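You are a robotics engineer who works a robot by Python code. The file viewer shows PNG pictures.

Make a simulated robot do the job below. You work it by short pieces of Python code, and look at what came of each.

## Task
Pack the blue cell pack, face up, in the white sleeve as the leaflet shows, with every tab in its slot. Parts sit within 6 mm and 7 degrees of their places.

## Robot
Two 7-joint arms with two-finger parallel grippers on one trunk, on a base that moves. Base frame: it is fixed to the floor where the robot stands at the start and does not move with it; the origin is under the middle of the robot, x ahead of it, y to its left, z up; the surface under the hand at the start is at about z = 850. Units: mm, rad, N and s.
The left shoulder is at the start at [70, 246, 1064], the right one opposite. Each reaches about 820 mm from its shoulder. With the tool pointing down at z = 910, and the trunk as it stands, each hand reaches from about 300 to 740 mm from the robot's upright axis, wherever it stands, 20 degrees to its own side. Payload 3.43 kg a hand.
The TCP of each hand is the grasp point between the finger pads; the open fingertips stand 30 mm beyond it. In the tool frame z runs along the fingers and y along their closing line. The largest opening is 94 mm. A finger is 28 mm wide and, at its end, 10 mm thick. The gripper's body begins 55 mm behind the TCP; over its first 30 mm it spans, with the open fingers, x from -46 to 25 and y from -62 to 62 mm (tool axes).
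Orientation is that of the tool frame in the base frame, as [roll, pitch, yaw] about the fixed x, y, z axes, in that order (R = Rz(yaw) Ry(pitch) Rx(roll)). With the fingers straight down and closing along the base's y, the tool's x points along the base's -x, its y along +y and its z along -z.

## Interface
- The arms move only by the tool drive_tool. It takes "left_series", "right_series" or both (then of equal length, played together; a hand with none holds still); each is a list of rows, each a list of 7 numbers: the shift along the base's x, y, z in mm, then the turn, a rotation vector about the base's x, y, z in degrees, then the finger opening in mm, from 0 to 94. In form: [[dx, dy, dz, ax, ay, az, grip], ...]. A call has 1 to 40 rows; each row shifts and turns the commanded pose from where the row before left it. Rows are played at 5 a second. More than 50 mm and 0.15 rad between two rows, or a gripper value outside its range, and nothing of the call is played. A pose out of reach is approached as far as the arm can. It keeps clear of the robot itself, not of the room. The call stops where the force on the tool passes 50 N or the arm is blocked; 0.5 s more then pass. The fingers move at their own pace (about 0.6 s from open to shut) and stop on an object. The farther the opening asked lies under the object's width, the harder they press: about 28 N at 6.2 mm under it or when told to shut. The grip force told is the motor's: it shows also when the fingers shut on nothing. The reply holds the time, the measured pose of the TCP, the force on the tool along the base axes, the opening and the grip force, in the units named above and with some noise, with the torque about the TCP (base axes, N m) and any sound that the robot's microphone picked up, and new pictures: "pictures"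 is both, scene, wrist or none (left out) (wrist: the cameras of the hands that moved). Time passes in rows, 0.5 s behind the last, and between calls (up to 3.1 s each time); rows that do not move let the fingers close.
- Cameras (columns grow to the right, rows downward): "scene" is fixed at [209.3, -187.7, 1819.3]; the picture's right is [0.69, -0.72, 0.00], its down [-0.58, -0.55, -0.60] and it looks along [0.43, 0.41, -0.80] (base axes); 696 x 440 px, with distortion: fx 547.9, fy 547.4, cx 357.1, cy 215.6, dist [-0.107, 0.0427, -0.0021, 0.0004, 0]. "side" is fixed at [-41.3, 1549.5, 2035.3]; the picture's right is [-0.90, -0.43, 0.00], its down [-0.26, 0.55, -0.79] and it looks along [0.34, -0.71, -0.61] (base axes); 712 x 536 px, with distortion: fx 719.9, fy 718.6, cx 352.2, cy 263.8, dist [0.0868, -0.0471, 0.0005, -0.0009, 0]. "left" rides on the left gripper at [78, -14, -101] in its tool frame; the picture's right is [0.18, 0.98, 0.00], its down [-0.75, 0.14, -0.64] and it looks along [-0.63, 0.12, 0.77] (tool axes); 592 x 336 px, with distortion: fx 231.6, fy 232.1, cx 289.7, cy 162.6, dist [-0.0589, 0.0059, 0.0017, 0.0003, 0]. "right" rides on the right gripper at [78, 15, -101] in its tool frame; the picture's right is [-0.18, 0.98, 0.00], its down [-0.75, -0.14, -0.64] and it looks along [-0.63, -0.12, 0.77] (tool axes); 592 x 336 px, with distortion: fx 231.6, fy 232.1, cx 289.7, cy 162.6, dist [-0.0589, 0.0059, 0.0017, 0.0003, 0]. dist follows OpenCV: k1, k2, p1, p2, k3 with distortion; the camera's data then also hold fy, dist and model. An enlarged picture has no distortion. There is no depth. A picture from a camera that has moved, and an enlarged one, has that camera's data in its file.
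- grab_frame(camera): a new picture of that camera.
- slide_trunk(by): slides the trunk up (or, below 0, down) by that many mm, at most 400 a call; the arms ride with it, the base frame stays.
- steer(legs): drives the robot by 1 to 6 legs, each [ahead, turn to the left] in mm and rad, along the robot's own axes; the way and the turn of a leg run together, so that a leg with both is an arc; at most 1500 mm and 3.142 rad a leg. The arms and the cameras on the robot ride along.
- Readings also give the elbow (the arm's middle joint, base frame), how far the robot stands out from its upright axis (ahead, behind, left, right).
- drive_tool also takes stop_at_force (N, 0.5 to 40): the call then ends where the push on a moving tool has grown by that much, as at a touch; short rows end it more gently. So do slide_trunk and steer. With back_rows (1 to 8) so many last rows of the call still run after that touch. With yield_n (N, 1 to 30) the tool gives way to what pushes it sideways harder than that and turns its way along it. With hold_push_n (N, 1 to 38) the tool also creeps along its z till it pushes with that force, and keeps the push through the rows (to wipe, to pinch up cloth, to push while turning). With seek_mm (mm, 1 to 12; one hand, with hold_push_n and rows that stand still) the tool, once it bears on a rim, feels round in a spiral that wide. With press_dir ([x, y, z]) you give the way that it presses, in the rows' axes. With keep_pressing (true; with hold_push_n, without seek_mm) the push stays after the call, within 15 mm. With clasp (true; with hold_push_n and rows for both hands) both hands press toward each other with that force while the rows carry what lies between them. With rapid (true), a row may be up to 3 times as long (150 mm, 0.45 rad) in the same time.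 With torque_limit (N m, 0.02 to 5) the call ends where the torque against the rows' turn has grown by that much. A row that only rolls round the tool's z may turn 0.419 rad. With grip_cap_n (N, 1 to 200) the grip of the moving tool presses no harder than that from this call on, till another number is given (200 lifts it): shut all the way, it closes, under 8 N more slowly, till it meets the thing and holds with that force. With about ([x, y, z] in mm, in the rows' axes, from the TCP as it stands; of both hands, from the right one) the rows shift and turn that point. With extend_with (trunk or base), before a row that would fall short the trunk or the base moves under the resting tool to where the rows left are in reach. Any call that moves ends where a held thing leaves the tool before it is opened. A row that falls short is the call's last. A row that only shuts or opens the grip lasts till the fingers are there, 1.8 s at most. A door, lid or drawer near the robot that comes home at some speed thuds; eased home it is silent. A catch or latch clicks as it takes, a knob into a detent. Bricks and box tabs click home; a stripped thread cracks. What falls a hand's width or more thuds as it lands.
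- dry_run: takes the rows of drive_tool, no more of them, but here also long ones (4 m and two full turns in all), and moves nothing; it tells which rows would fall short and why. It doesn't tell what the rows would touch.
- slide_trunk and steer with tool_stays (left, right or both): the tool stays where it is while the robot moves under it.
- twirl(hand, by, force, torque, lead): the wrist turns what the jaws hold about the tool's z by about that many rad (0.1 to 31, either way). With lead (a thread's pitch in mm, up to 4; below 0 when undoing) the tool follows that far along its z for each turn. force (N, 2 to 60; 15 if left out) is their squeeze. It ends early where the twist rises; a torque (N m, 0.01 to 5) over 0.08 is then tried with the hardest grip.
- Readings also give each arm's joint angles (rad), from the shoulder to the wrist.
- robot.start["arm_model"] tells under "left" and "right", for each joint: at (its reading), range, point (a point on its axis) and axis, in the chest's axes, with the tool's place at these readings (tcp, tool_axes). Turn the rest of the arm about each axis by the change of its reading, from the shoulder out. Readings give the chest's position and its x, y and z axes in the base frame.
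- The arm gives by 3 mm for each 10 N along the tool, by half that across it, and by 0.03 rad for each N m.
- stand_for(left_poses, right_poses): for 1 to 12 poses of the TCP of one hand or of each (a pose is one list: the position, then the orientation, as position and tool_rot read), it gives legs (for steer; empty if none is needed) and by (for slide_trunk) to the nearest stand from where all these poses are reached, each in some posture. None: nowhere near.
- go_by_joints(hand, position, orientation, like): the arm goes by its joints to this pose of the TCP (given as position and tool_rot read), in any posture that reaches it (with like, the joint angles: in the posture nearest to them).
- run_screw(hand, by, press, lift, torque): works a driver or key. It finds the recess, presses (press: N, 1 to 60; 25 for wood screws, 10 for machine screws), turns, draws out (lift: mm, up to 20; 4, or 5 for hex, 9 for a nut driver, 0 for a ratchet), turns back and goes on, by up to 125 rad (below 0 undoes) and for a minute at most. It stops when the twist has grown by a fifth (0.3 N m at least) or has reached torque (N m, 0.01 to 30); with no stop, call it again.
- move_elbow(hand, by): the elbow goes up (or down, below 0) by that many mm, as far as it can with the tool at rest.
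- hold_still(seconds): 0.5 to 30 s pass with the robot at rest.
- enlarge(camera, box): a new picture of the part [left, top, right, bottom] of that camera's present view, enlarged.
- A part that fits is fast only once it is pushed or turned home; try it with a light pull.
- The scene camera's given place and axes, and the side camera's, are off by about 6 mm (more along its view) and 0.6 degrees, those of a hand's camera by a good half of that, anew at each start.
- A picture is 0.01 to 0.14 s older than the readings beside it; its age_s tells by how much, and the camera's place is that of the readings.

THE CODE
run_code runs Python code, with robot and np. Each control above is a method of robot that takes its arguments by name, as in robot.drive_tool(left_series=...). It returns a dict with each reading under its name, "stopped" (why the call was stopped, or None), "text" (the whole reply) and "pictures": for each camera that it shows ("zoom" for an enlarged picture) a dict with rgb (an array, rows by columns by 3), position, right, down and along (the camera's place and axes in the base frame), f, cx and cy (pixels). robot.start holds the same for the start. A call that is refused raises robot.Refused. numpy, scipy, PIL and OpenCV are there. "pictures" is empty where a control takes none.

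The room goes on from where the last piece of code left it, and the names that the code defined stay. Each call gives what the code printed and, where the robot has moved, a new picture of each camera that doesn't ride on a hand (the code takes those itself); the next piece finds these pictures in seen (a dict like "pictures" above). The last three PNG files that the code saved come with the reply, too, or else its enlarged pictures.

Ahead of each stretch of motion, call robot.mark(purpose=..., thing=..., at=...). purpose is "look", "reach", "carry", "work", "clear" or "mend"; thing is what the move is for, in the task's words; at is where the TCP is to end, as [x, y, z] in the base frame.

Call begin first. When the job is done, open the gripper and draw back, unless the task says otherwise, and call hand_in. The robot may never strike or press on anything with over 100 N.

Request:
begin()

```text
The code runs in /workdir/runs/start0.
time_s: 0.0
left_position: [406.7, 422.8, 1126.6]
left_tool_rot: [3.141, -0.001, -3.141]
left_ft_force: [0.2, -0.2, -0.1]
left_moment: [-0.01, -0.02, 0.0]
left_gripper_width: 94.0
left_grasp_force: 0.0
left_joint angles: [2.733, 1.283, 0.963, 1.707, 0.71, 2.796, 2.325]
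left_elbow: [126.5, 519.0, 1153.0]
right_position: [489.1, -5.0, 1168.4]
right_tool_rot: [3.139, 0.0, 3.137]
right_ft_force: [0.4, -0.1, -0.3]
right_moment: [-0.02, 0.0, 0.01]
right_gripper_width: 93.9
right_grasp_force: 0.1
right_joint angles: [2.396, 0.106, 1.216, 1.082, 1.618, 2.21, -3.011]
right_elbow: [276.6, -250.9, 1270.6]
trunk travel left (down, up): [-644.0, 196.0]
robot x, y, heading: [1.8, -1.2, 0.003]
stands out: [544.0, 272.0, 585.0, 326.0]
chest position: [0.3, 0.7, 1063.6]
chest axes: [[1.0, 0.0, -0.0001], [0.0, 1.0, -0.0002], [0.0001, 0.0002, 1.0]]
at 0 s; pictures: scene, side
```

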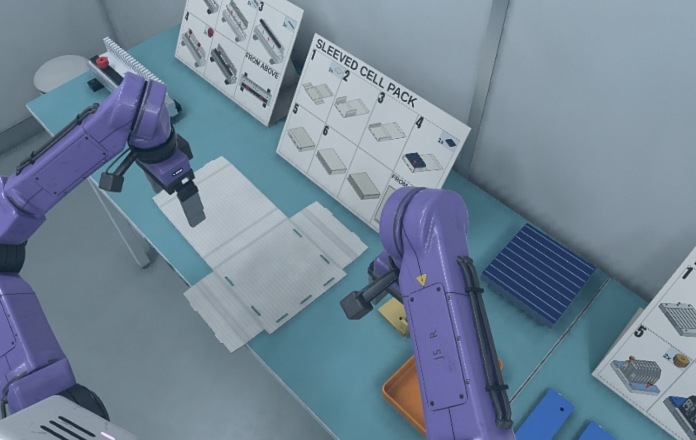

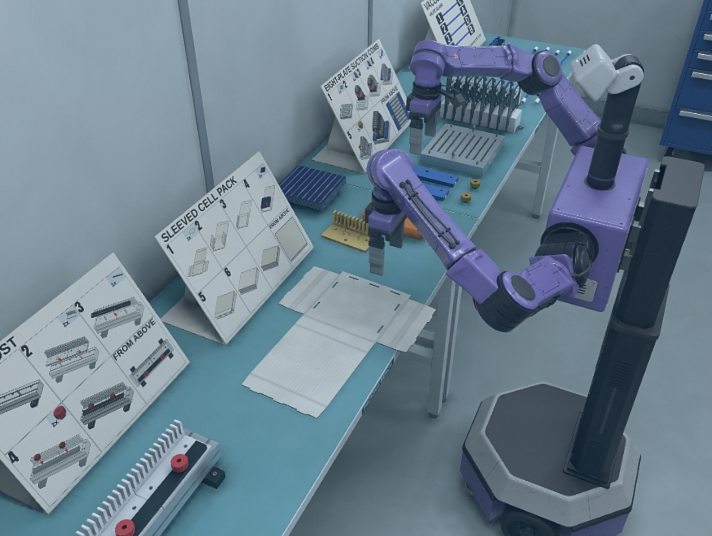

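```python
from PIL import Image
def sv(p,name):
    Image.fromarray(p['rgb']).save(name)
def zoom(cam,box,name):
    r=robot.enlarge(camera=cam,box=box)
    p=r['pictures']['zoom']; sv(p,name); return p
z1=zoom('scene',[270,25,480,235],'z1.png')
z2=zoom('side',[150,145,330,345],'z2.png')
z3=zoom('scene',[140,140,380,360],'z3.png')
print(z1['rgb'].shape, {k:v for k,v in z1.items() if k!='rgb'})
print(robot.start.keys())
```

```text
(441, 696, 3) {'position': array([ 209.3, -187.7, 1819.3]), 'right': array([ 0.6891, -0.7247,  0.    ]), 'down': array([-0.5815, -0.5529, -0.5968]), 'along': array([ 0.4325,  0.4112, -0.8024]), 'f': 1132.1, 'cx': 310.2, 'cy': 400.0, 'age_s': 0.03}
dict_keys(['stopped', 'text', 'time_s', 'left_position', 'left_tool_rot', 'left_ft_force', 'left_moment', 'left_gripper_width', 'left_grasp_force', 'left_joint angles', 'left_elbow', 'right_position', 'right_tool_rot', 'right_ft_force', 'right_moment', 'right_gripper_width', 'right_grasp_force', 'right_joint angles', 'right_elbow', 'trunk travel left (down, up)', 'robot x, y, heading', 'stands out', 'chest position', 'chest axes', 'pictures', 'arm_model'])
at 0 s; pictures: z1.png, z2.png, z3.png
```

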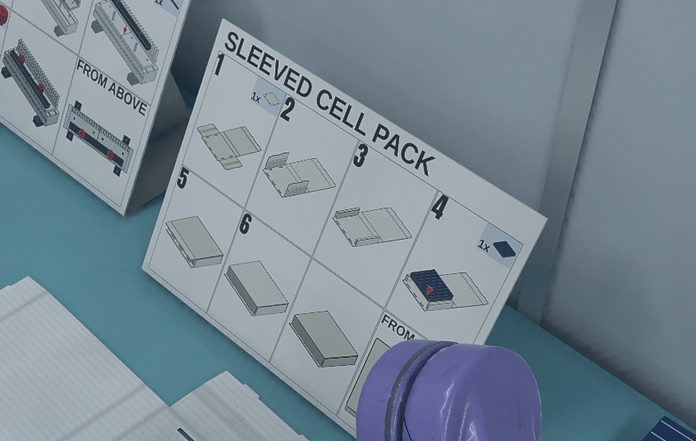

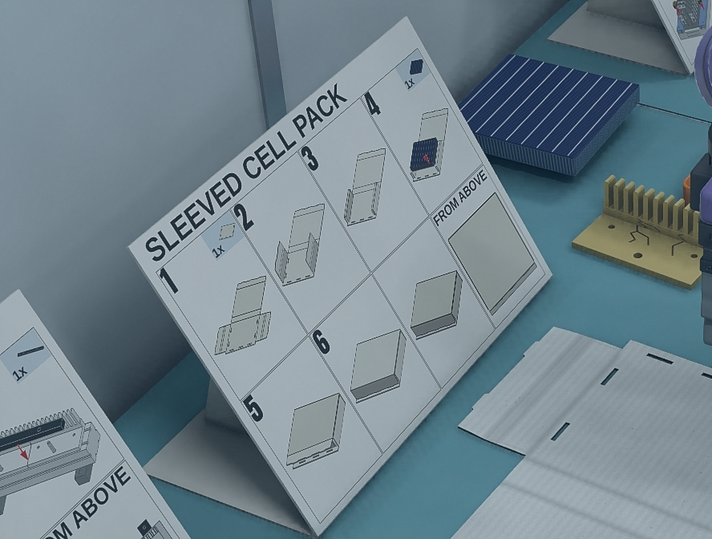

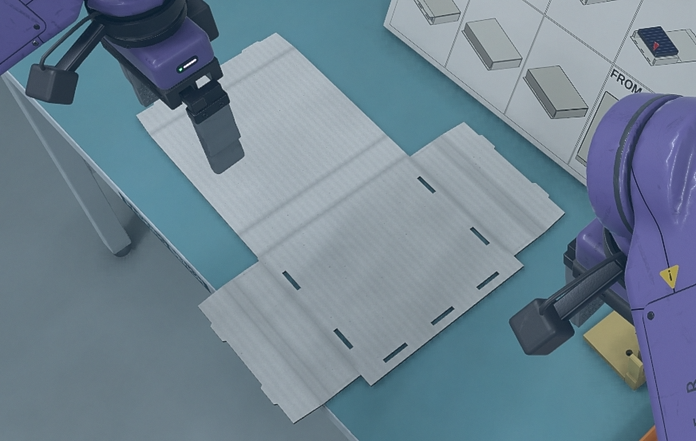

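```python
za=zoom('scene',[292,70,382,127],'z1.png')
zb=zoom('scene',[358,112,458,178],'z2.png')
zc=zoom('scene',[275,120,390,205],'z3.png')
```

```text
at 0 s; pictures: z1.png, z2.png, z3.png
```

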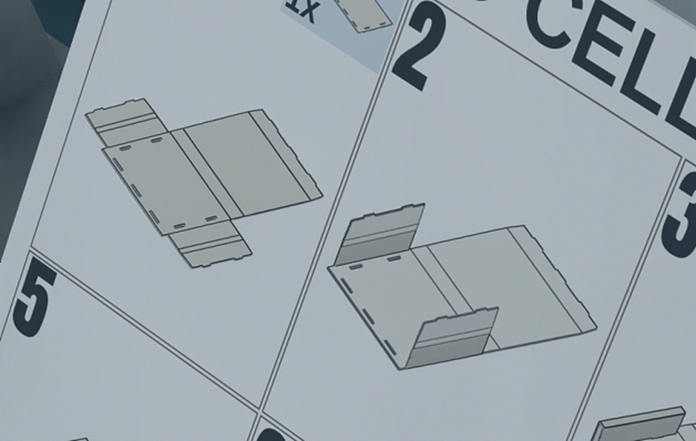

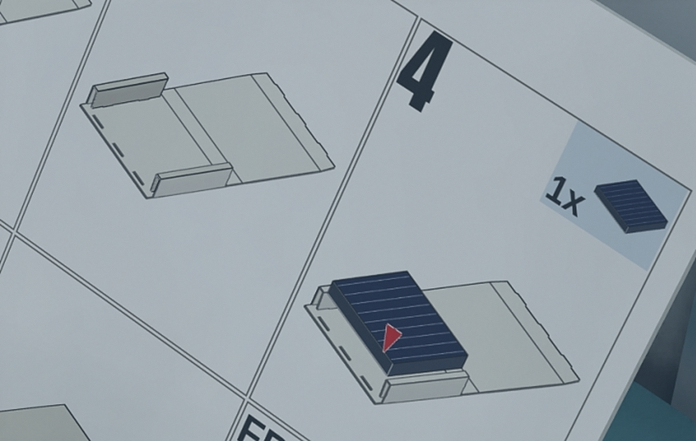

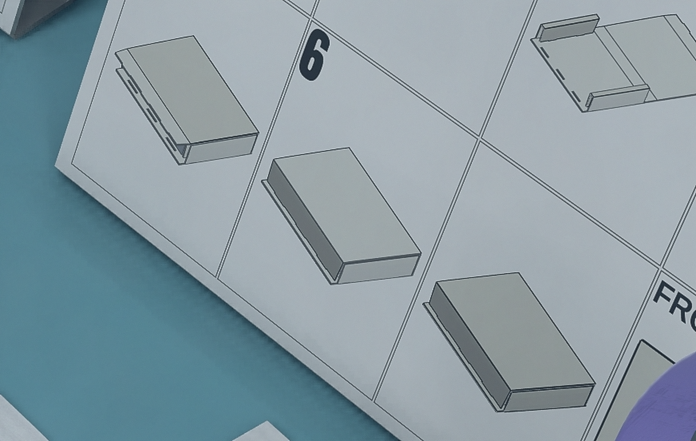

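```python
za=zoom('scene',[364,113,410,148],'z1.png')
zb=zoom('scene',[398,146,446,178],'z2.png')
zc=zoom('side',[243,180,290,218],'z3.png')
```

```text
at 0 s; pictures: z1.png, z2.png, z3.png
```

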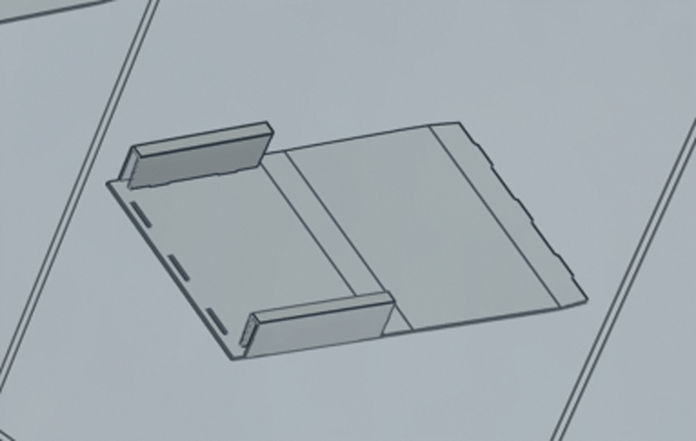

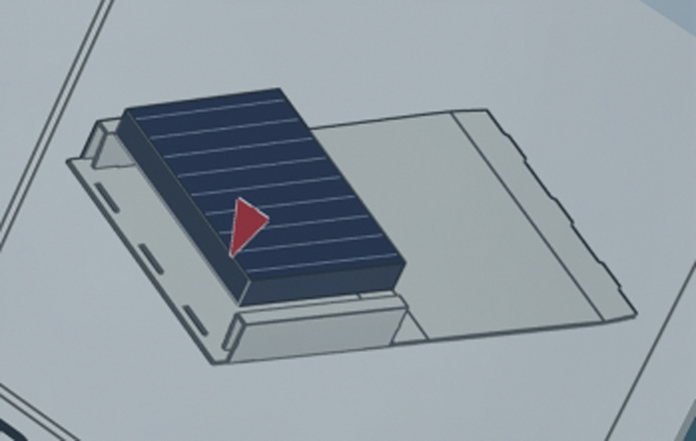

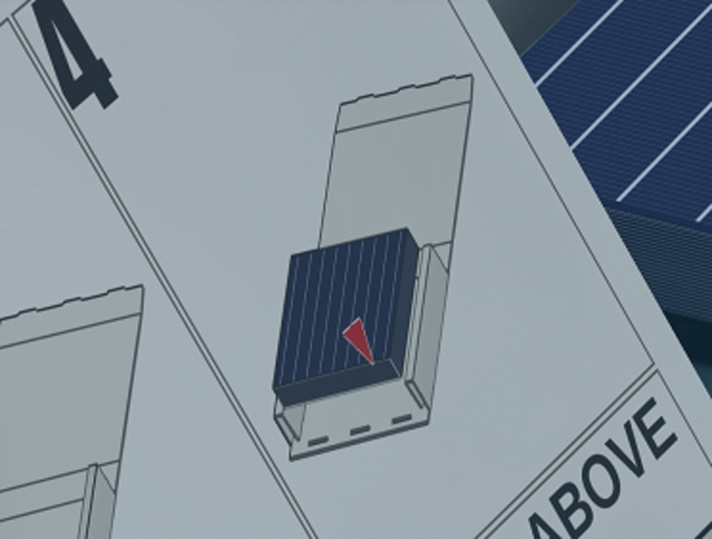

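```python
zs1=zoom('scene',[175,190,375,360],'z1.png')
zs2=zoom('side',[235,255,445,425],'z2.png')
zs3=zoom('scene',[470,210,610,335],'z3.png')
```

```text
at 0 s; pictures: z1.png, z2.png, z3.png
```

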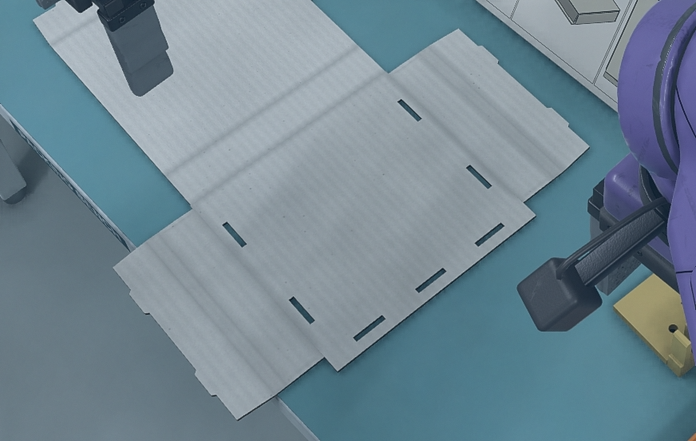

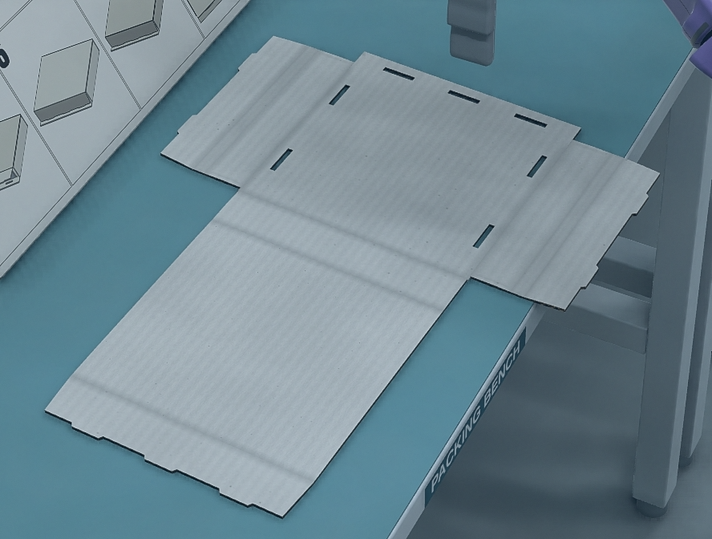

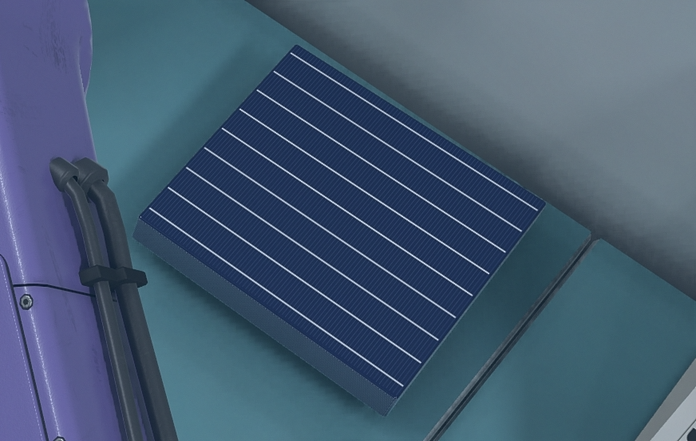

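```python
import cv2
from PIL import ImageDraw
from scipy.spatial.transform import Rotation as Rot
def camR(p): return np.array([p['right'],p['down'],p['along']],float)
def Kd(p):
    f=p['f']; fy=p.get('fy',f)
    K=np.array([[f,0,p['cx']],[0,fy,p['cy']],[0,0,1.]])
    d=np.array(p.get('dist',[0,0,0,0,0]),float)
    return K,d
def proj(p,X):
    X=np.atleast_2d(np.array(X,float))
    Xc=(X-np.array(p['position']))@camR(p).T
    K,d=Kd(p)
    x=Xc[:,0]/Xc[:,2]; y=Xc[:,1]/Xc[:,2]
    r2=x*x+y*y
    k1,k2,p1,p2,k3=d
    rad=1+k1*r2+k2*r2**2+k3*r2**3
    xd=x*rad+2*p1*x*y+p2*(r2+2*x*x); yd=y*rad+p1*(r2+2*y*y)+2*p2*x*y
    return np.stack([K[0,0]*xd+K[0,2],K[1,1]*yd+K[1,2]],1)
def ray(p,uv):
    K,d=Kd(p)
    n=cv2.undistortPoints(np.array([[uv]],float),K,d)[0,0]
    v=camR(p).T@np.array([n[0],n[1],1.]); return np.array(p['position'],float),v/np.linalg.norm(v)
def onz(p,uv,z):
    o,v=ray(p,uv); return o+v*(z-o[2])/v[2]
def tri(obs):
    A=np.zeros((3,3));b=np.zeros(3);rs=[]
    for p,uv in obs:
        o,v=ray(p,uv);M=np.eye(3)-np.outer(v,v);A+=M;b+=M@o;rs.append((o,v))
    X=np.linalg.solve(A,b)
    return X,[round(float(np.linalg.norm(np.cross(X-o,v))),1) for o,v in rs]
def ortho(p,z,xr,yr,s=2.0,grid=50,name=None):
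    # picture: up = +x, left = +y
    W=int((yr[1]-yr[0])*s);H=int((xr[1]-xr[0])*s)
    u,v=np.meshgrid(np.arange(W),np.arange(H))
    X=np.stack([xr[1]-v/s,yr[1]-u/s,np.full(u.shape,z,float)],-1).reshape(-1,3)
    uv=proj(p,X).reshape(H,W,2).astype(np.float32)
    im=cv2.remap(p['rgb'],uv[...,0],uv[...,1],cv2.INTER_CUBIC)
    I=Image.fromarray(im)
    if grid:
        d=ImageDraw.Draw(I)
        for x in range(int(np.ceil(xr[0]/grid)*grid),int(xr[1]),grid):
            vv=(xr[1]-x)*s; d.line([(0,vv),(12,vv)],fill=(255,255,0)); d.text((14,vv-5),str(x),fill=(255,255,0))
            for y in range(int(np.ceil(yr[0]/grid)*grid),int(yr[1]),grid):
                uu=(yr[1]-y)*s; d.line([(uu-2,vv),(uu+2,vv)],fill=(255,0,0)); d.line([(uu,vv-2),(uu,vv+2)],fill=(255,0,0))
        for y in range(int(np.ceil(yr[0]/grid)*grid),int(yr[1]),grid):
            uu=(yr[1]-y)*s; d.line([(uu,0),(uu,12)],fill=(255,255,0)); d.text((uu-8,14),str(y),fill=(255,255,0))
    if name: I.save(name)
    return im
np.set_printoptions(precision=1,suppress=True)
pairs={'flapN_a':((113,267),(566,309)),'flapN_b':((238,419),(659,172)),'frontN':((337,371),(581,127)),'frontF':((535,213),(365,52)),'flapF_b':((590,147),(274,36)),'flapF_a':((459,29),(161,154)),
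'sN1':((234,234),(483.5,236)),'sN2':((302,310),(537,166)),'sF1':((409.5,110),(281.5,159.5)),'sF2':((479,176.5),(340,95)),'f1':((369.5,328),(530,120)),'f2':((430.5,280),(464,96.5)),'f3':((489,234),(398.5,74))}
for k,(a,b) in pairs.items():
    print(k,tri([(zs1,a),(zs2,b)]),onz(zs1,a,853),onz(zs2,b,853))
l=robot.grab_frame(camera='left')['pictures']['left']; r=robot.grab_frame(camera='right')['pictures']['right']
L0,R0=l,r
Image.fromarray(np.vstack([l['rgb'],r['rgb']])).resize((1184,1344),Image.LANCZOS).save('h.png')
ortho(zs1,853,(300,780),(200,560),2,50,'o1.png')
print({k:v for k,v in l.items() if k!='rgb'})
print(robot.start['arm_model'])
```

```text
flapN_a (array([350.2, 425.8, 854.6]), [3.7, 3.7]) [346.7 425.9 853. ] [354.6 423.9 853. ]
flapN_b (array([339.9, 256.7, 855.5]), [4.6, 4.6]) [335.7 256.9 853. ] [345.4 253.6 853. ]
frontN (array([414.3, 233. , 855.6]), [4.8, 4.8]) [410.  233.1 853. ] [420.3 229.3 853. ]
frontF (array([612.1, 221. , 855.4]), [4.0, 4.0]) [608.8 221.  853. ] [618.  216.8 853. ]
flapF_b (array([690.4, 233. , 853.7]), [4.7, 4.7]) [685.5 232.  853. ] [696.3 230.1 853. ]
flapF_a (array([702. , 402.3, 852.3]), [4.1, 4.1]) [697.1 400.4 853. ] [706.5 401.3 853. ]
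sN1 (array([434.5, 381. , 854.5]), [4.4, 4.4]) [430.3 380.7 853. ] [439.8 378.7 853. ]
sN2 (array([428.5, 290.6, 854.9]), [4.4, 4.4]) [424.4 290.4 853. ] [434.  287.8 853. ]
sF1 (array([612.3, 368.9, 853.9]), [4.5, 4.5]) [607.8 368.  853. ] [617.9 366.5 853. ]
sF2 (array([606.1, 278.8, 854.3]), [4.4, 4.4]) [602.  278.2 853. ] [611.8 275.8 853. ]
f1 (array([454.4, 242. , 855. ]), [4.8, 4.8]) [450.  241.7 853. ] [460.4 238.8 853. ]
f2 (array([514. , 238.1, 855.1]), [4.7, 4.7]) [509.8 237.9 853. ] [520.1 234.5 853. ]
f3 (array([574.2, 234.5, 854.7]), [4.8, 4.8]) [569.8 234.  853. ] [580.5 231.  853. ]
{'position': array([ 328.3,  410.3, 1228.7]), 'right': array([-0.2,  1. , -0. ]), 'down': array([0.8, 0.1, 0.6]), 'along': array([ 0.6,  0.1, -0.8]), 'f': 231.6, 'cx': 289.7, 'cy': 162.6, 'fy': 232.1, 'dist': array([-0.1,  0. ,  0. ,  0. ,  0. ]), 'model': 'radial', 'age_s': 0.045}
{'left': {'at': [2.73266, 1.28334, 0.96325, 1.70763, 0.71, 2.79567, 2.32478], 'range': [[-1.15192, 2.96706], [-0.40143, 2.56563], [-2.56563, 2.56563], [0.03491, 2.51327], [-2.86234, 2.86234], [-2.86234, 2.86234], [-3.00197, 3.00197]], 'point': [[69.9, 176.9, 0.1], [69.9, 246.1, 0.1], [79.7, 329.4, 22.7], [127.3, 516.8, 90.2], [221.1, 505.4, 148.6], [406.2, 423.1, 252.1], [406.2, 423.1, 197.1]], 'axis': [[0.0, -1.0, -0.0002], [-0.9176, -0.0001, 0.3975], [-0.1127, -0.9589, -0.2603], [0.5357, 0.162, -0.8287], [-0.8136, 0.3615, -0.4553], [-0.6313, 0.5927, 0.5002], [-0.0001, -0.0001, 1.0]], 'slides': [False, False, False, False, False, False, False], 'tcp': [406.2, 423.2, 62.1], 'tool_axes': [[-1.0, 0.0, -0.0001], [0.0, 1.0, 0.0001], [0.0001, 0.0001, -1.0]]}, 'right': {'at': [2.39704, 0.10612, 1.21615, 1.08245, 1.61722, 2.21011, -3.00982], 'range': [[-1.15192, 2.96706], [-0.40143, 2.56563], [-2.56563, 2.56563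], [0.03491, 2.51327], [-2.86234, 2.86234], [-2.86234, 2.86234], [-3.00197, 3.00197]], 'point': [[69.9, -177.3, 0.0], [69.9, -246.5, 0.0], [128.4, -255.7, 63.6], [274.5, -249.5, 207.0], [352.0, -182.5, 249.8], [488.7, -6.5, 295.3], [488.7, -6.3, 240.3]], 'axis': [[0.0, -1.0, -0.0002], [0.7355, 0.0001, -0.6775], [0.6737, -0.106, 0.7313], [-0.6648, 0.3452, 0.6625], [0.6011, 0.7738, 0.2], [-0.1098, 0.8603, -0.4978], [0.0009, 0.0029, -1.0]], 'slides': [False, False, False, False, False, False, False], 'tcp': [488.9, -5.9, 105.3], 'tool_axes': [[-1.0, 0.004, -0.0009], [0.004, 1.0, 0.0029], [0.0009, 0.0029, -1.0]]}}
at 0 s; pictures: h.png, o1.png
```

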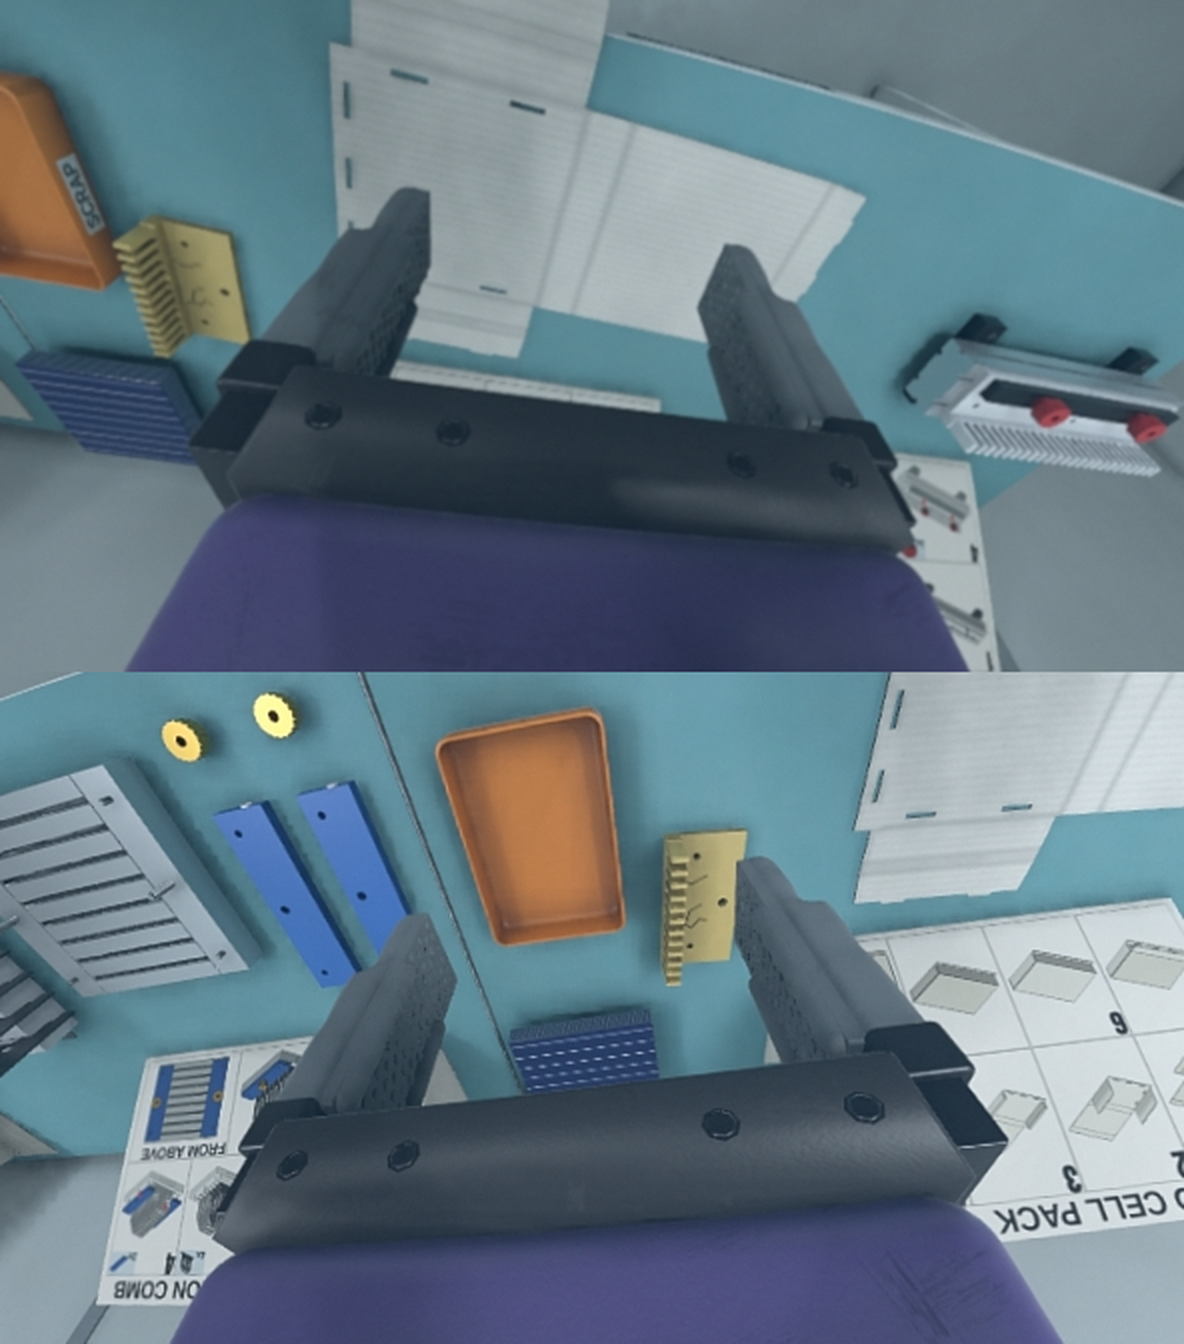

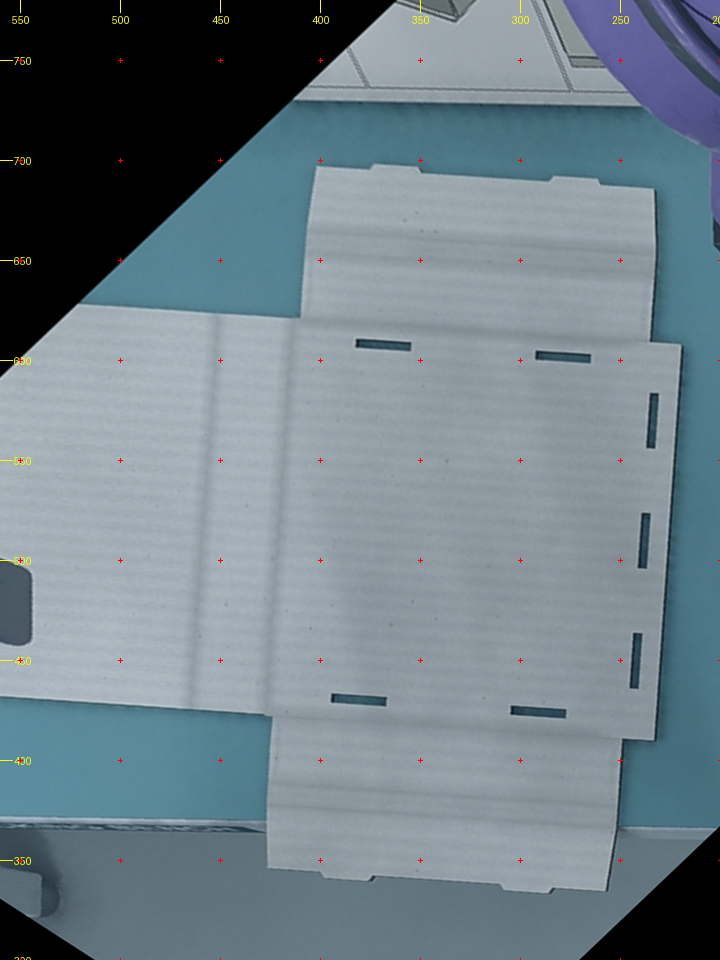

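```python
zp_side=zoom('side',[270,155,380,255],'z1.png')
zp_r=zoom('right',[240,150,345,215],'z2.png')
zp_l=zoom('left',[0,165,120,240],'z3.png')
```

```text
at 0 s; pictures: z1.png, z2.png, z3.png
```

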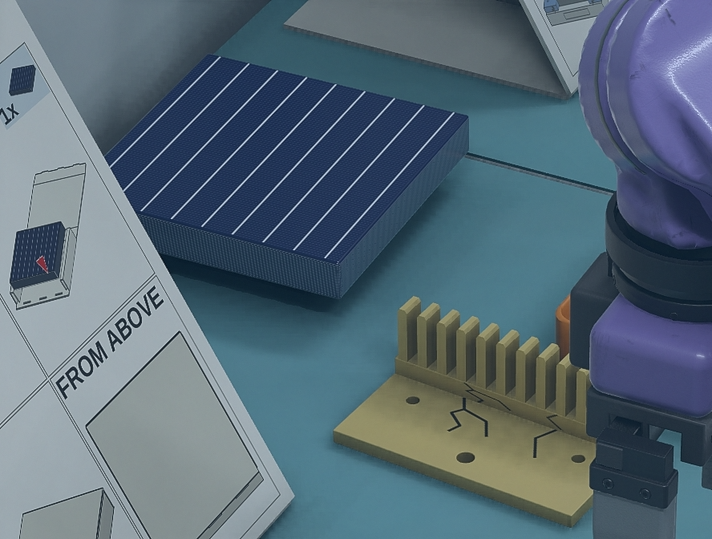

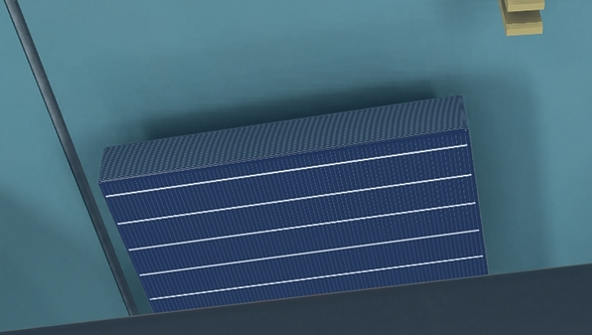

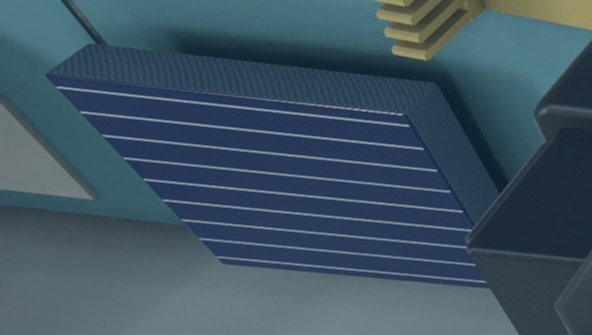

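```python
zl1=zoom('left',[155,0,315,95],'z1.png')
zl2=zoom('left',[180,50,450,190],'z2.png')
zr1=zoom('right',[410,0,592,125],'z3.png')
for k,obs in {'top_nl':[(zs3,(139,217)),(zp_side,(337,264)),(zp_r,(468,128)),(zp_l,(407,115))],
 'top_nr':[(zs3,(398,399)),(zp_side,(468,115)),(zp_r,(99,181)),(zp_l,(47,74))],
 'top_fr':[(zs3,(546,203)),(zp_side,(209,54)),(zp_l,(222,264))],
 'bot_nl':[(zs3,(132,238)),(zp_side,(338,299)),(zp_r,(463,95)),(zp_l,(436,84))],
 'bot_nr':[(zs3,(385,417)),(zp_side,(468,150)),(zp_r,(105,147)),(zp_l,(89,44))]}.items():
    print(k,tri(obs))
```

```text
top_nl (array([777.2,  17. , 893.4]), [4.9, 9.1, 8.0, 3.5])
top_nr (array([ 780.8, -151.3,  891.7]), [3.3, 10.2, 8.6, 4.8])
top_fr (array([ 948.6, -153. ,  892.8]), [3.7, 7.3, 4.4])
bot_nl (array([776.9,  16.9, 871.2]), [5.5, 9.2, 8.2, 3.8])
bot_nr (array([ 780.3, -150.9,  869.7]), [3.5, 10.0, 8.5, 4.9])
at 0 s; pictures: z1.png, z2.png, z3.png
```

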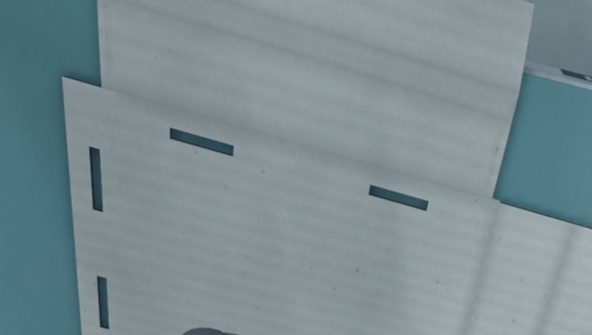

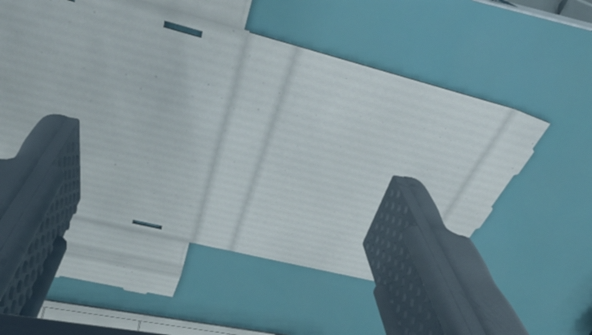

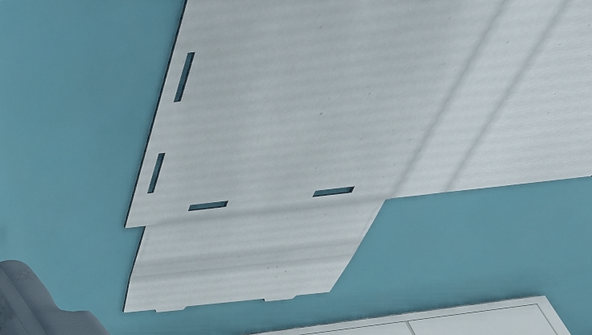

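```python
zf1=zoom('scene',[160,170,230,235],'z1.png')
zf2=zoom('side',[350,225,405,285],'z2.png')
zf3=zoom('side',[392,105,447,160],'z3.png')
st=robot.start
def Rof(rpy): return Rot.from_euler('xyz',rpy).as_matrix()
for hand,ps in (('left',[zf1,zf2]),('right',[zf3])):
    P=np.array(st[hand+'_position']);R=Rof(st[hand+'_tool_rot'])
    for p in ps:
        print(hand,[proj(p,P+R@np.array([0,sy*yy,30]))[0] for sy in(-1,1) for yy in (47,57)])
```

```text
left [array([331.4, 328.3]), array([356., 351.]), array([110.8, 124.3]), array([ 88.4, 103.5])]
left [array([534.9, 230.7]), array([550.6, 208.5]), array([379.6, 450.1]), array([362.3, 474.6])]
right [array([480.8, 347. ]), array([494.1, 330.8]), array([350.2, 505.5]), array([335.8, 523.1])]
at 0 s; pictures: z1.png, z2.png, z3.png
```

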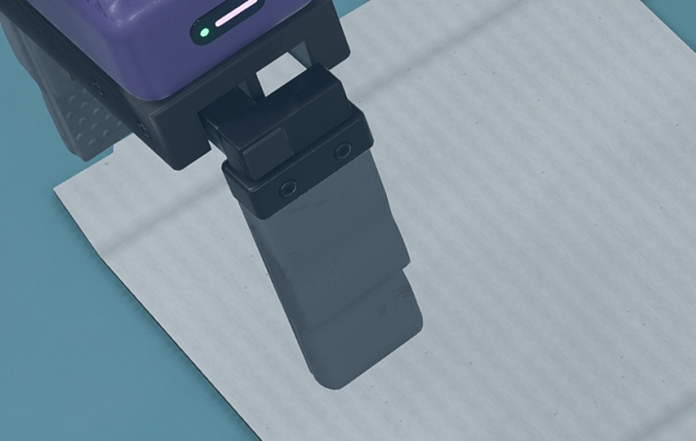

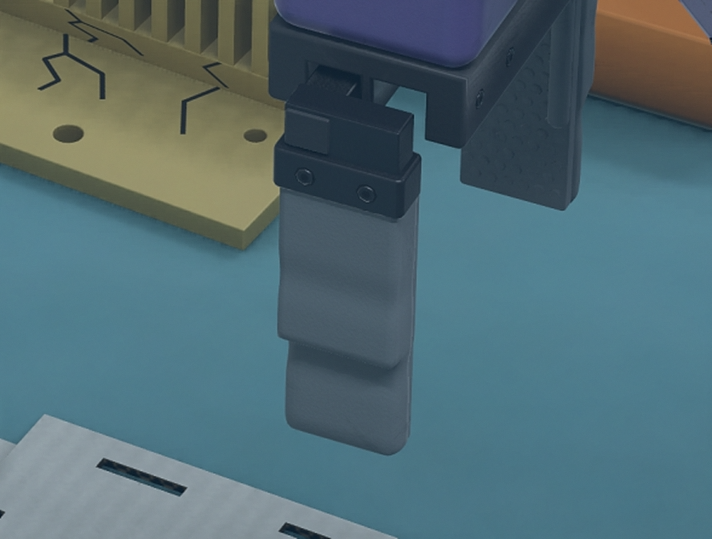

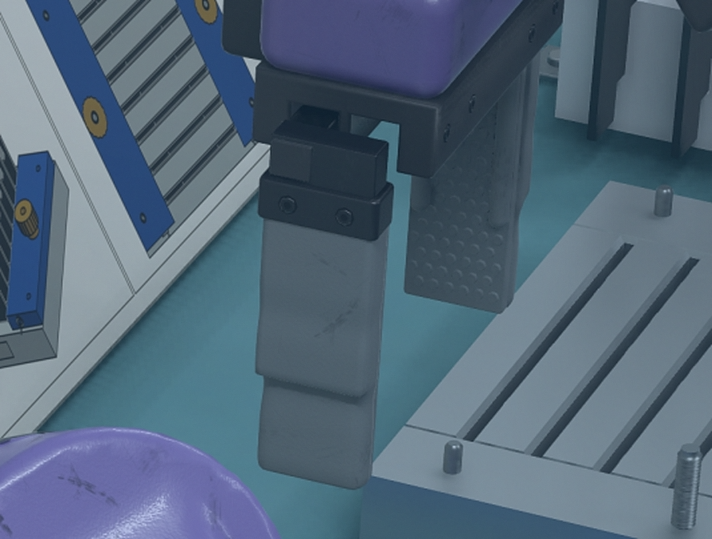

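```python
from scipy.optimize import least_squares
def corr(p,c):
    q=dict(p); dR=Rot.from_rotvec(c[3:]).as_matrix()
    q['position']=np.array(p['position'])+c[:3]
    for k in('right','down','along'): q[k]=dR@np.array(p[k])
    return q
cams=['scene','side','left','right']
obs=[]
def add(name,cam,p,uv,s=1.0): obs.append((name,cam,p,np.array(uv,float),s))
for k,(a,b) in pairs.items(): add(k,'scene',zs1,a); add(k,'side',zs2,b)
for k,uv in {'frontN':(62.5,76),'sN2':(201.5,142),'sN1':(399,197.5),'f1':(96,179),'f2':(103,302)}.items(): add(k,'left',zl1,uv)
for k,uv in {'sF1':(147,224),'flapF_a':(173,296),'lidN':(550,124)}.items(): add(k,'left',zl2,uv)
add('lidN','side',zs2,(281,516))
for k,uv in {'f2':(184.5,77),'f3':(156.5,173),'sF2':(208,206),'sF1':(333.5,191),'frontF':(126,227),'flapF_b':(124.5,312),'flapF_a':(331,292)}.items(): add(k,'right',zr1,uv)
for k,o in {'top_nl':[(139,217),(337,264),(468,128),(407,115)],'top_nr':[(398,399),(468,115),(99,181),(47,74)],'top_fr':[(546,203),(209,54),None,(222,264)],'bot_nl':[(132,238),(338,299),(463,95),(436,84)],'bot_nr':[(385,417),(468,150),(105,147),(89,44)]}.items():
    for cam,p,uv in zip(['scene','side','right','left'],[zs3,zp_side,zp_r,zp_l],o):
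        if uv: add(k,cam,p,uv,1.5)
names=sorted(set(o[0] for o in obs))
X0=np.array([tri([(o[2],o[3]) for o in obs if o[0]==n])[0] for n in names])
PL=np.array(st['left_position']);RL=Rof(st['left_tool_rot']);PR=np.array(st['right_position']);RR=Rof(st['right_tool_rot'])
gcp=[('side',zf2,PL+RL@[0,-47,30],(513,197),5),('side',zf3,PR+RR@[0,-47,30],(453,303),5),('scene',zf1,PL+RL@[0,-54,29],(377,362),8)]
def res(x):
    C={c:x[6*i:6*i+6] for i,c in enumerate(cams)};X=x[24:].reshape(-1,3);r=[]
    for n,cam,p,uv,s in obs: r+=list((proj(corr(p,C[cam]),X[names.index(n)])[0]-uv)/s)
    for cam,p,P,uv,s in gcp: r+=list((proj(corr(p,C[cam]),P)[0]-uv)/s)
    for c in cams:
        a,b=(5,0.008) if c in('scene','side') else (2.5,0.0045)
        r+=list(C[c][:3]/a)+list(C[c][3:]/b)
    zz=[X[names.index(n)][2] for n in ['frontN','frontF','sN1','sN2','sF1','sF2','f1','f2','f3']]
    r+=list((np.array(zz)-np.mean(zz))/0.3)
    return np.array(r)
sol=least_squares(res,np.r_[np.zeros(24),X0.ravel()],x_scale=np.r_[np.tile([1,1,1,.001,.001,.001],4),np.ones(X0.size)])
CC={c:sol.x[6*i:6*i+6] for i,c in enumerate(cams)}
for c in cams: print(c,CC[c][:3],np.round(np.degrees(CC[c][3:]),2).tolist())
PT=dict(zip(names,sol.x[24:].reshape(-1,3)))
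for n in names: print(n,PT[n])
print(np.sqrt(np.mean(sol.fun**2)))
```

```text
scene [-0.3  4.4 -3.6] [0.41, 0.07, -0.08]
side [-0.2  0.6  1.1] [0.37, -0.06, -0.39]
left [-0.1  0.2  1.5] [0.11, 0.12, 0.31]
right [ 1.4  0.1 -0.2] [-0.35, 0.03, 0.02]
bot_nl [772.2  21.7 871.6]
bot_nr [ 774.  -144.2  871.3]
f1 [448.6 252.2 853.9]
f2 [508.1 247.9 854. ]
f3 [568.1 243.8 853.9]
flapF_a [695.7 411.  854.3]
flapF_b [683.5 242.1 854.1]
flapN_a [345.7 436.5 854.4]
flapN_b [334.8 267.5 853.5]
frontF [606.  229.8 854. ]
frontN [408.9 243.7 853.9]
lidN [445.4 691.9 853.9]
sF1 [606.5 377.6 854. ]
sF2 [600.2 287.8 854. ]
sN1 [429.8 390.8 854. ]
sN2 [423.4 300.9 853.9]
top_fr [ 937.8 -141.8  894.9]
top_nl [772.4  21.7 893.6]
top_nr [ 774.6 -144.6  893. ]
0.37566367268489853
at 0 s; pictures: none, as the robot has not moved
```

```python
def fix(p,cam): return corr(p,CC[cam])
def zoomc(cam,box,name=None):
    p=robot.enlarge(camera=cam,box=[int(b) for b in box])['pictures']['zoom']
    if name: sv(p,name)
    return fix(p,cam) if cam in('scene','side') else p
ex=PT['sF1']+PT['sF2']-PT['sN1']-PT['sN2']; ang=np.arctan2(ex[1],ex[0]); print(np.degrees(ang))
O=(PT['sF1']+PT['sF2']+PT['sN1']+PT['sN2'])/4; print(O)
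def Rz(a): return Rot.from_euler('z',a).as_matrix()
def orthoF(p,O,ang,z,ur,vr,s=3.0,grid=10,name=None,gain=1):
    W=int((vr[1]-vr[0])*s);H=int((ur[1]-ur[0])*s)
    a,b=np.meshgrid(np.arange(W),np.arange(H))
    X=np.stack([ur[1]-b/s,vr[1]-a/s,np.full(a.shape,z,float)],-1).reshape(-1,3)@Rz(ang).T+O
    uv=proj(p,X).reshape(H,W,2).astype(np.float32)
    im=cv2.remap(p['rgb'],uv[...,0],uv[...,1],cv2.INTER_CUBIC)
    im2=im if gain==1 else np.clip((im.astype(float)-np.median(im))*gain+150,0,255).astype(np.uint8)
    I=Image.fromarray(im2)
    if grid:
        d=ImageDraw.Draw(I)
        for x in range(int(np.ceil(ur[0]/grid)*grid),int(ur[1]),grid):
            vv=(ur[1]-x)*s; d.line([(0,vv),(8,vv)],fill=(255,255,0)); d.text((10,vv-5),str(x),fill=(255,255,0))
            for y in range(int(np.ceil(vr[0]/grid)*grid),int(vr[1]),grid):
                uu=(vr[1]-y)*s; d.point([(uu,vv),(uu+1,vv),(uu-1,vv),(uu,vv+1),(uu,vv-1)],fill=(255,0,0))
        for y in range(int(np.ceil(vr[0]/grid)*grid),int(vr[1]),grid):
            uu=(vr[1]-y)*s; d.line([(uu,0),(uu,8)],fill=(255,255,0)); d.text((uu-8,10),str(y),fill=(255,255,0))
    if name: I.save(name)
    return im
a=orthoF(fix(zs1,'scene'),O,ang,0,(-200,200),(-120,160),3,20,'o1.png',2.5)
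b=orthoF(fix(zs2,'side'),O,ang,0,(-200,200),(-120,380),2.5,20,'o2.png',2.5)
for n in names: print(n,(PT[n]-O)@Rz(ang))
```

```text
-4.25319638376621
[515.  339.3 854. ]
bot_nl [ 280.1 -297.7   17.6]
bot_nr [ 294.2 -462.9   17.4]
f1 [-59.8 -91.7  -0.1]
f2 [ -0.1 -91.6  -0. ]
f3 [ 60.1 -91.3  -0. ]
flapF_a [174.8  84.9   0.3]
flapF_b [175.2 -84.4   0.2]
flapN_a [-176.1   84.4    0.4]
flapN_b [-174.4  -84.9   -0.4]
frontF [  98.9 -102.4    0. ]
frontN [ -98.7 -103.2   -0. ]
lidN [-95.5 346.5  -0.1]
sF1 [88.4 45.   0. ]
sF2 [ 88.8 -45.   -0. ]
sN1 [-88.8  45.1   0. ]
sN2 [-88.5 -45.1  -0. ]
top_fr [ 457.3 -448.4   41. ]
top_nl [ 280.2 -297.7   39.7]
top_nr [ 294.7 -463.3   39.1]
at 0 s; pictures: o1.png, o2.png
```

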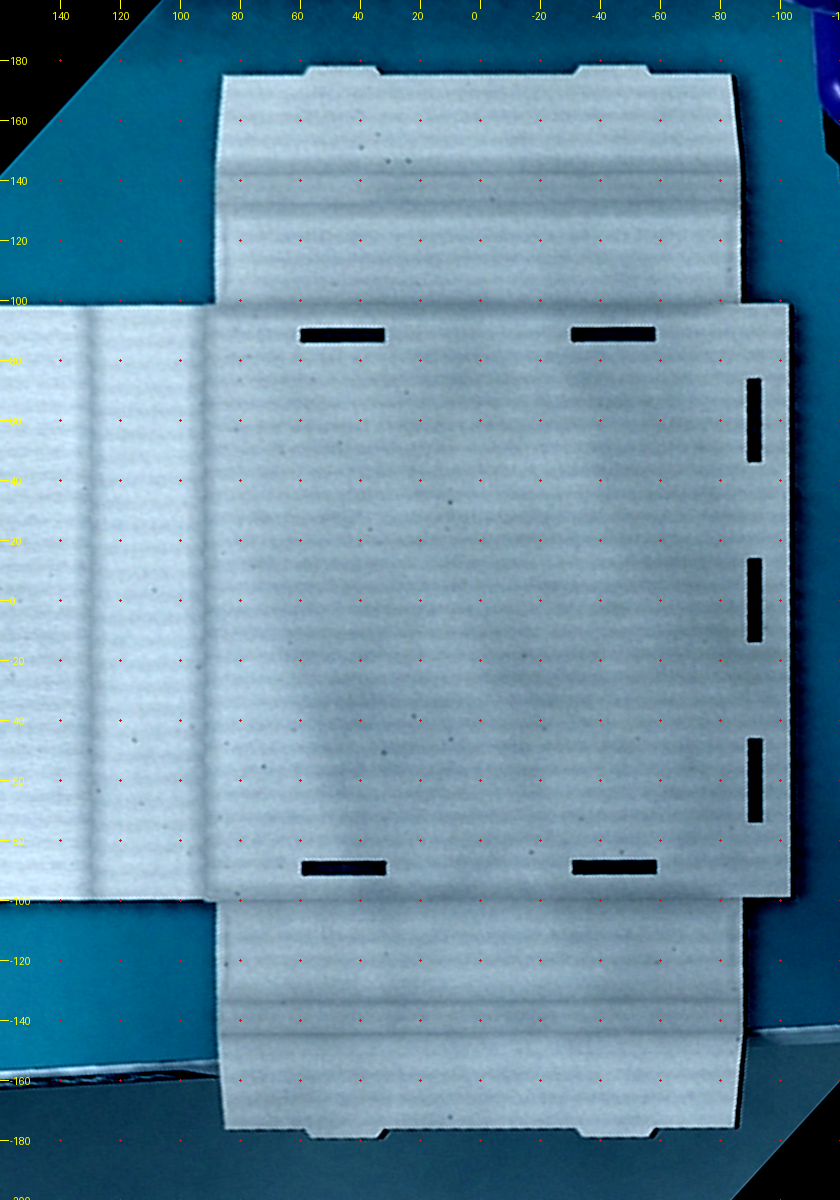

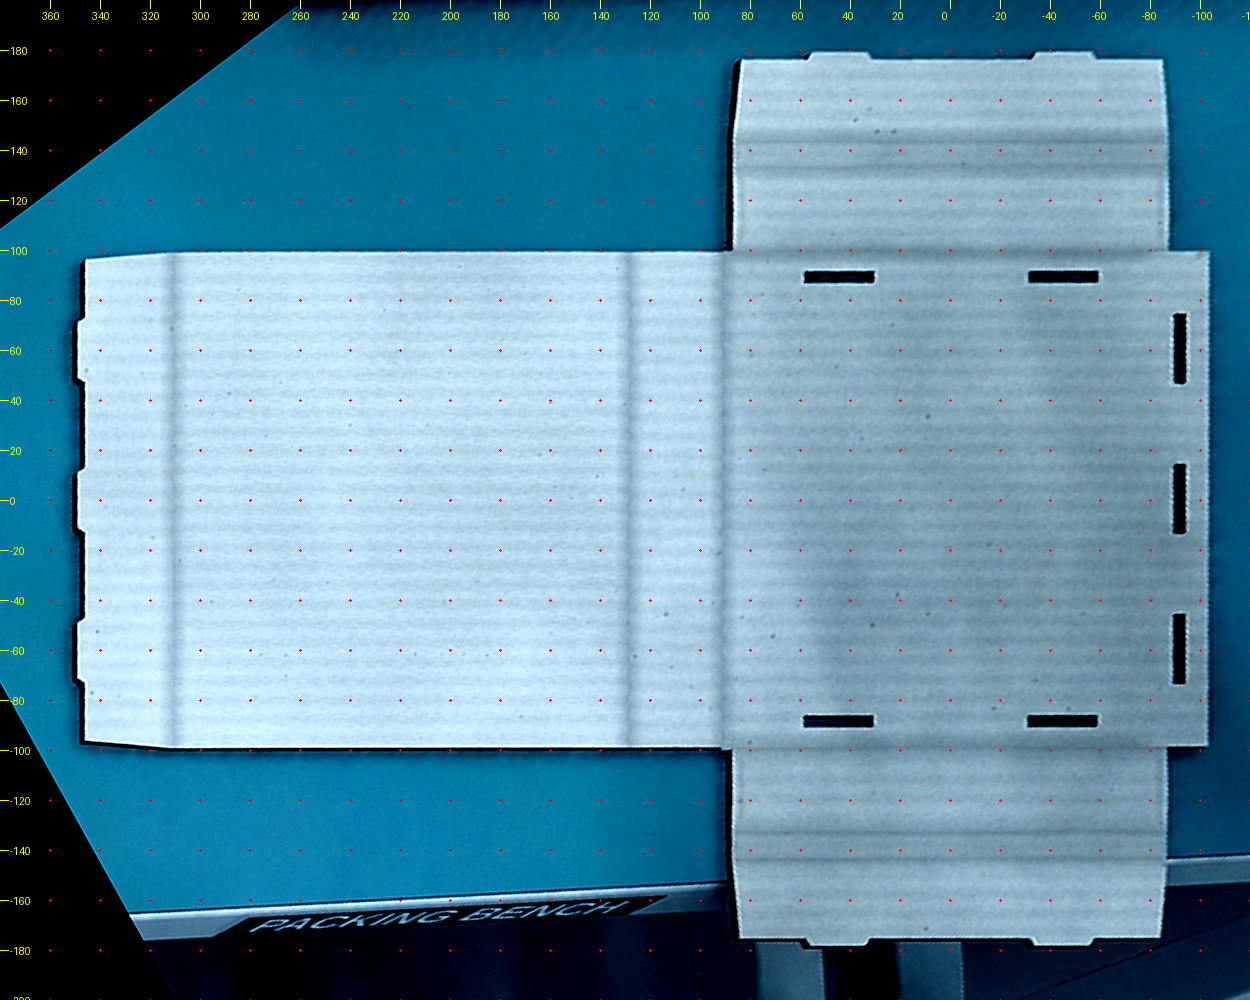

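```python
sc0=fix(robot.start['pictures']['scene'],'scene'); sd0=fix(robot.start['pictures']['side'],'side')
zb=zoomc('side',[370,280,680,536],'z1.png')
zt=zoomc('side',[480,110,712,340],'z2.png')
A=ortho(sc0,850,(200,1050),(-450,900),0.8,100,'o1.png')
for nm,a,b in [('leaf_tr',(548,217),(407,16)),('leaf_tl',(222,18),(128,246)),('leaf_bl',(142,268),(316,536))]:
    print(nm,tri([(fix(z1,'scene'),a),(fix(z2,'side'),b)]))
print('leaf_br',onz(fix(z2,'side'),(552,277),852))
print('leg foot',onz(sd0,(435,414),0),onz(sd0,(538,216),0),onz(sc0,(145,265),0))
```

```text
leaf_tr (array([ 871.9,  165.5, 1117.5]), [1.5, 1.5])
leaf_tl (array([ 881.1,  585.2, 1118.2]), [0.2, 0.2])
leaf_bl (array([733. , 590.1, 857.2]), [1.0, 1.0])
leaf_br [723.8 168.7 852. ]
leg foot [ 417.6 -123.1    0. ] [  383.3 -1525.4     0. ] [ 437.3 1203.8   -0. ]
at 0 s; pictures: z1.png, z2.png, o1.png
```

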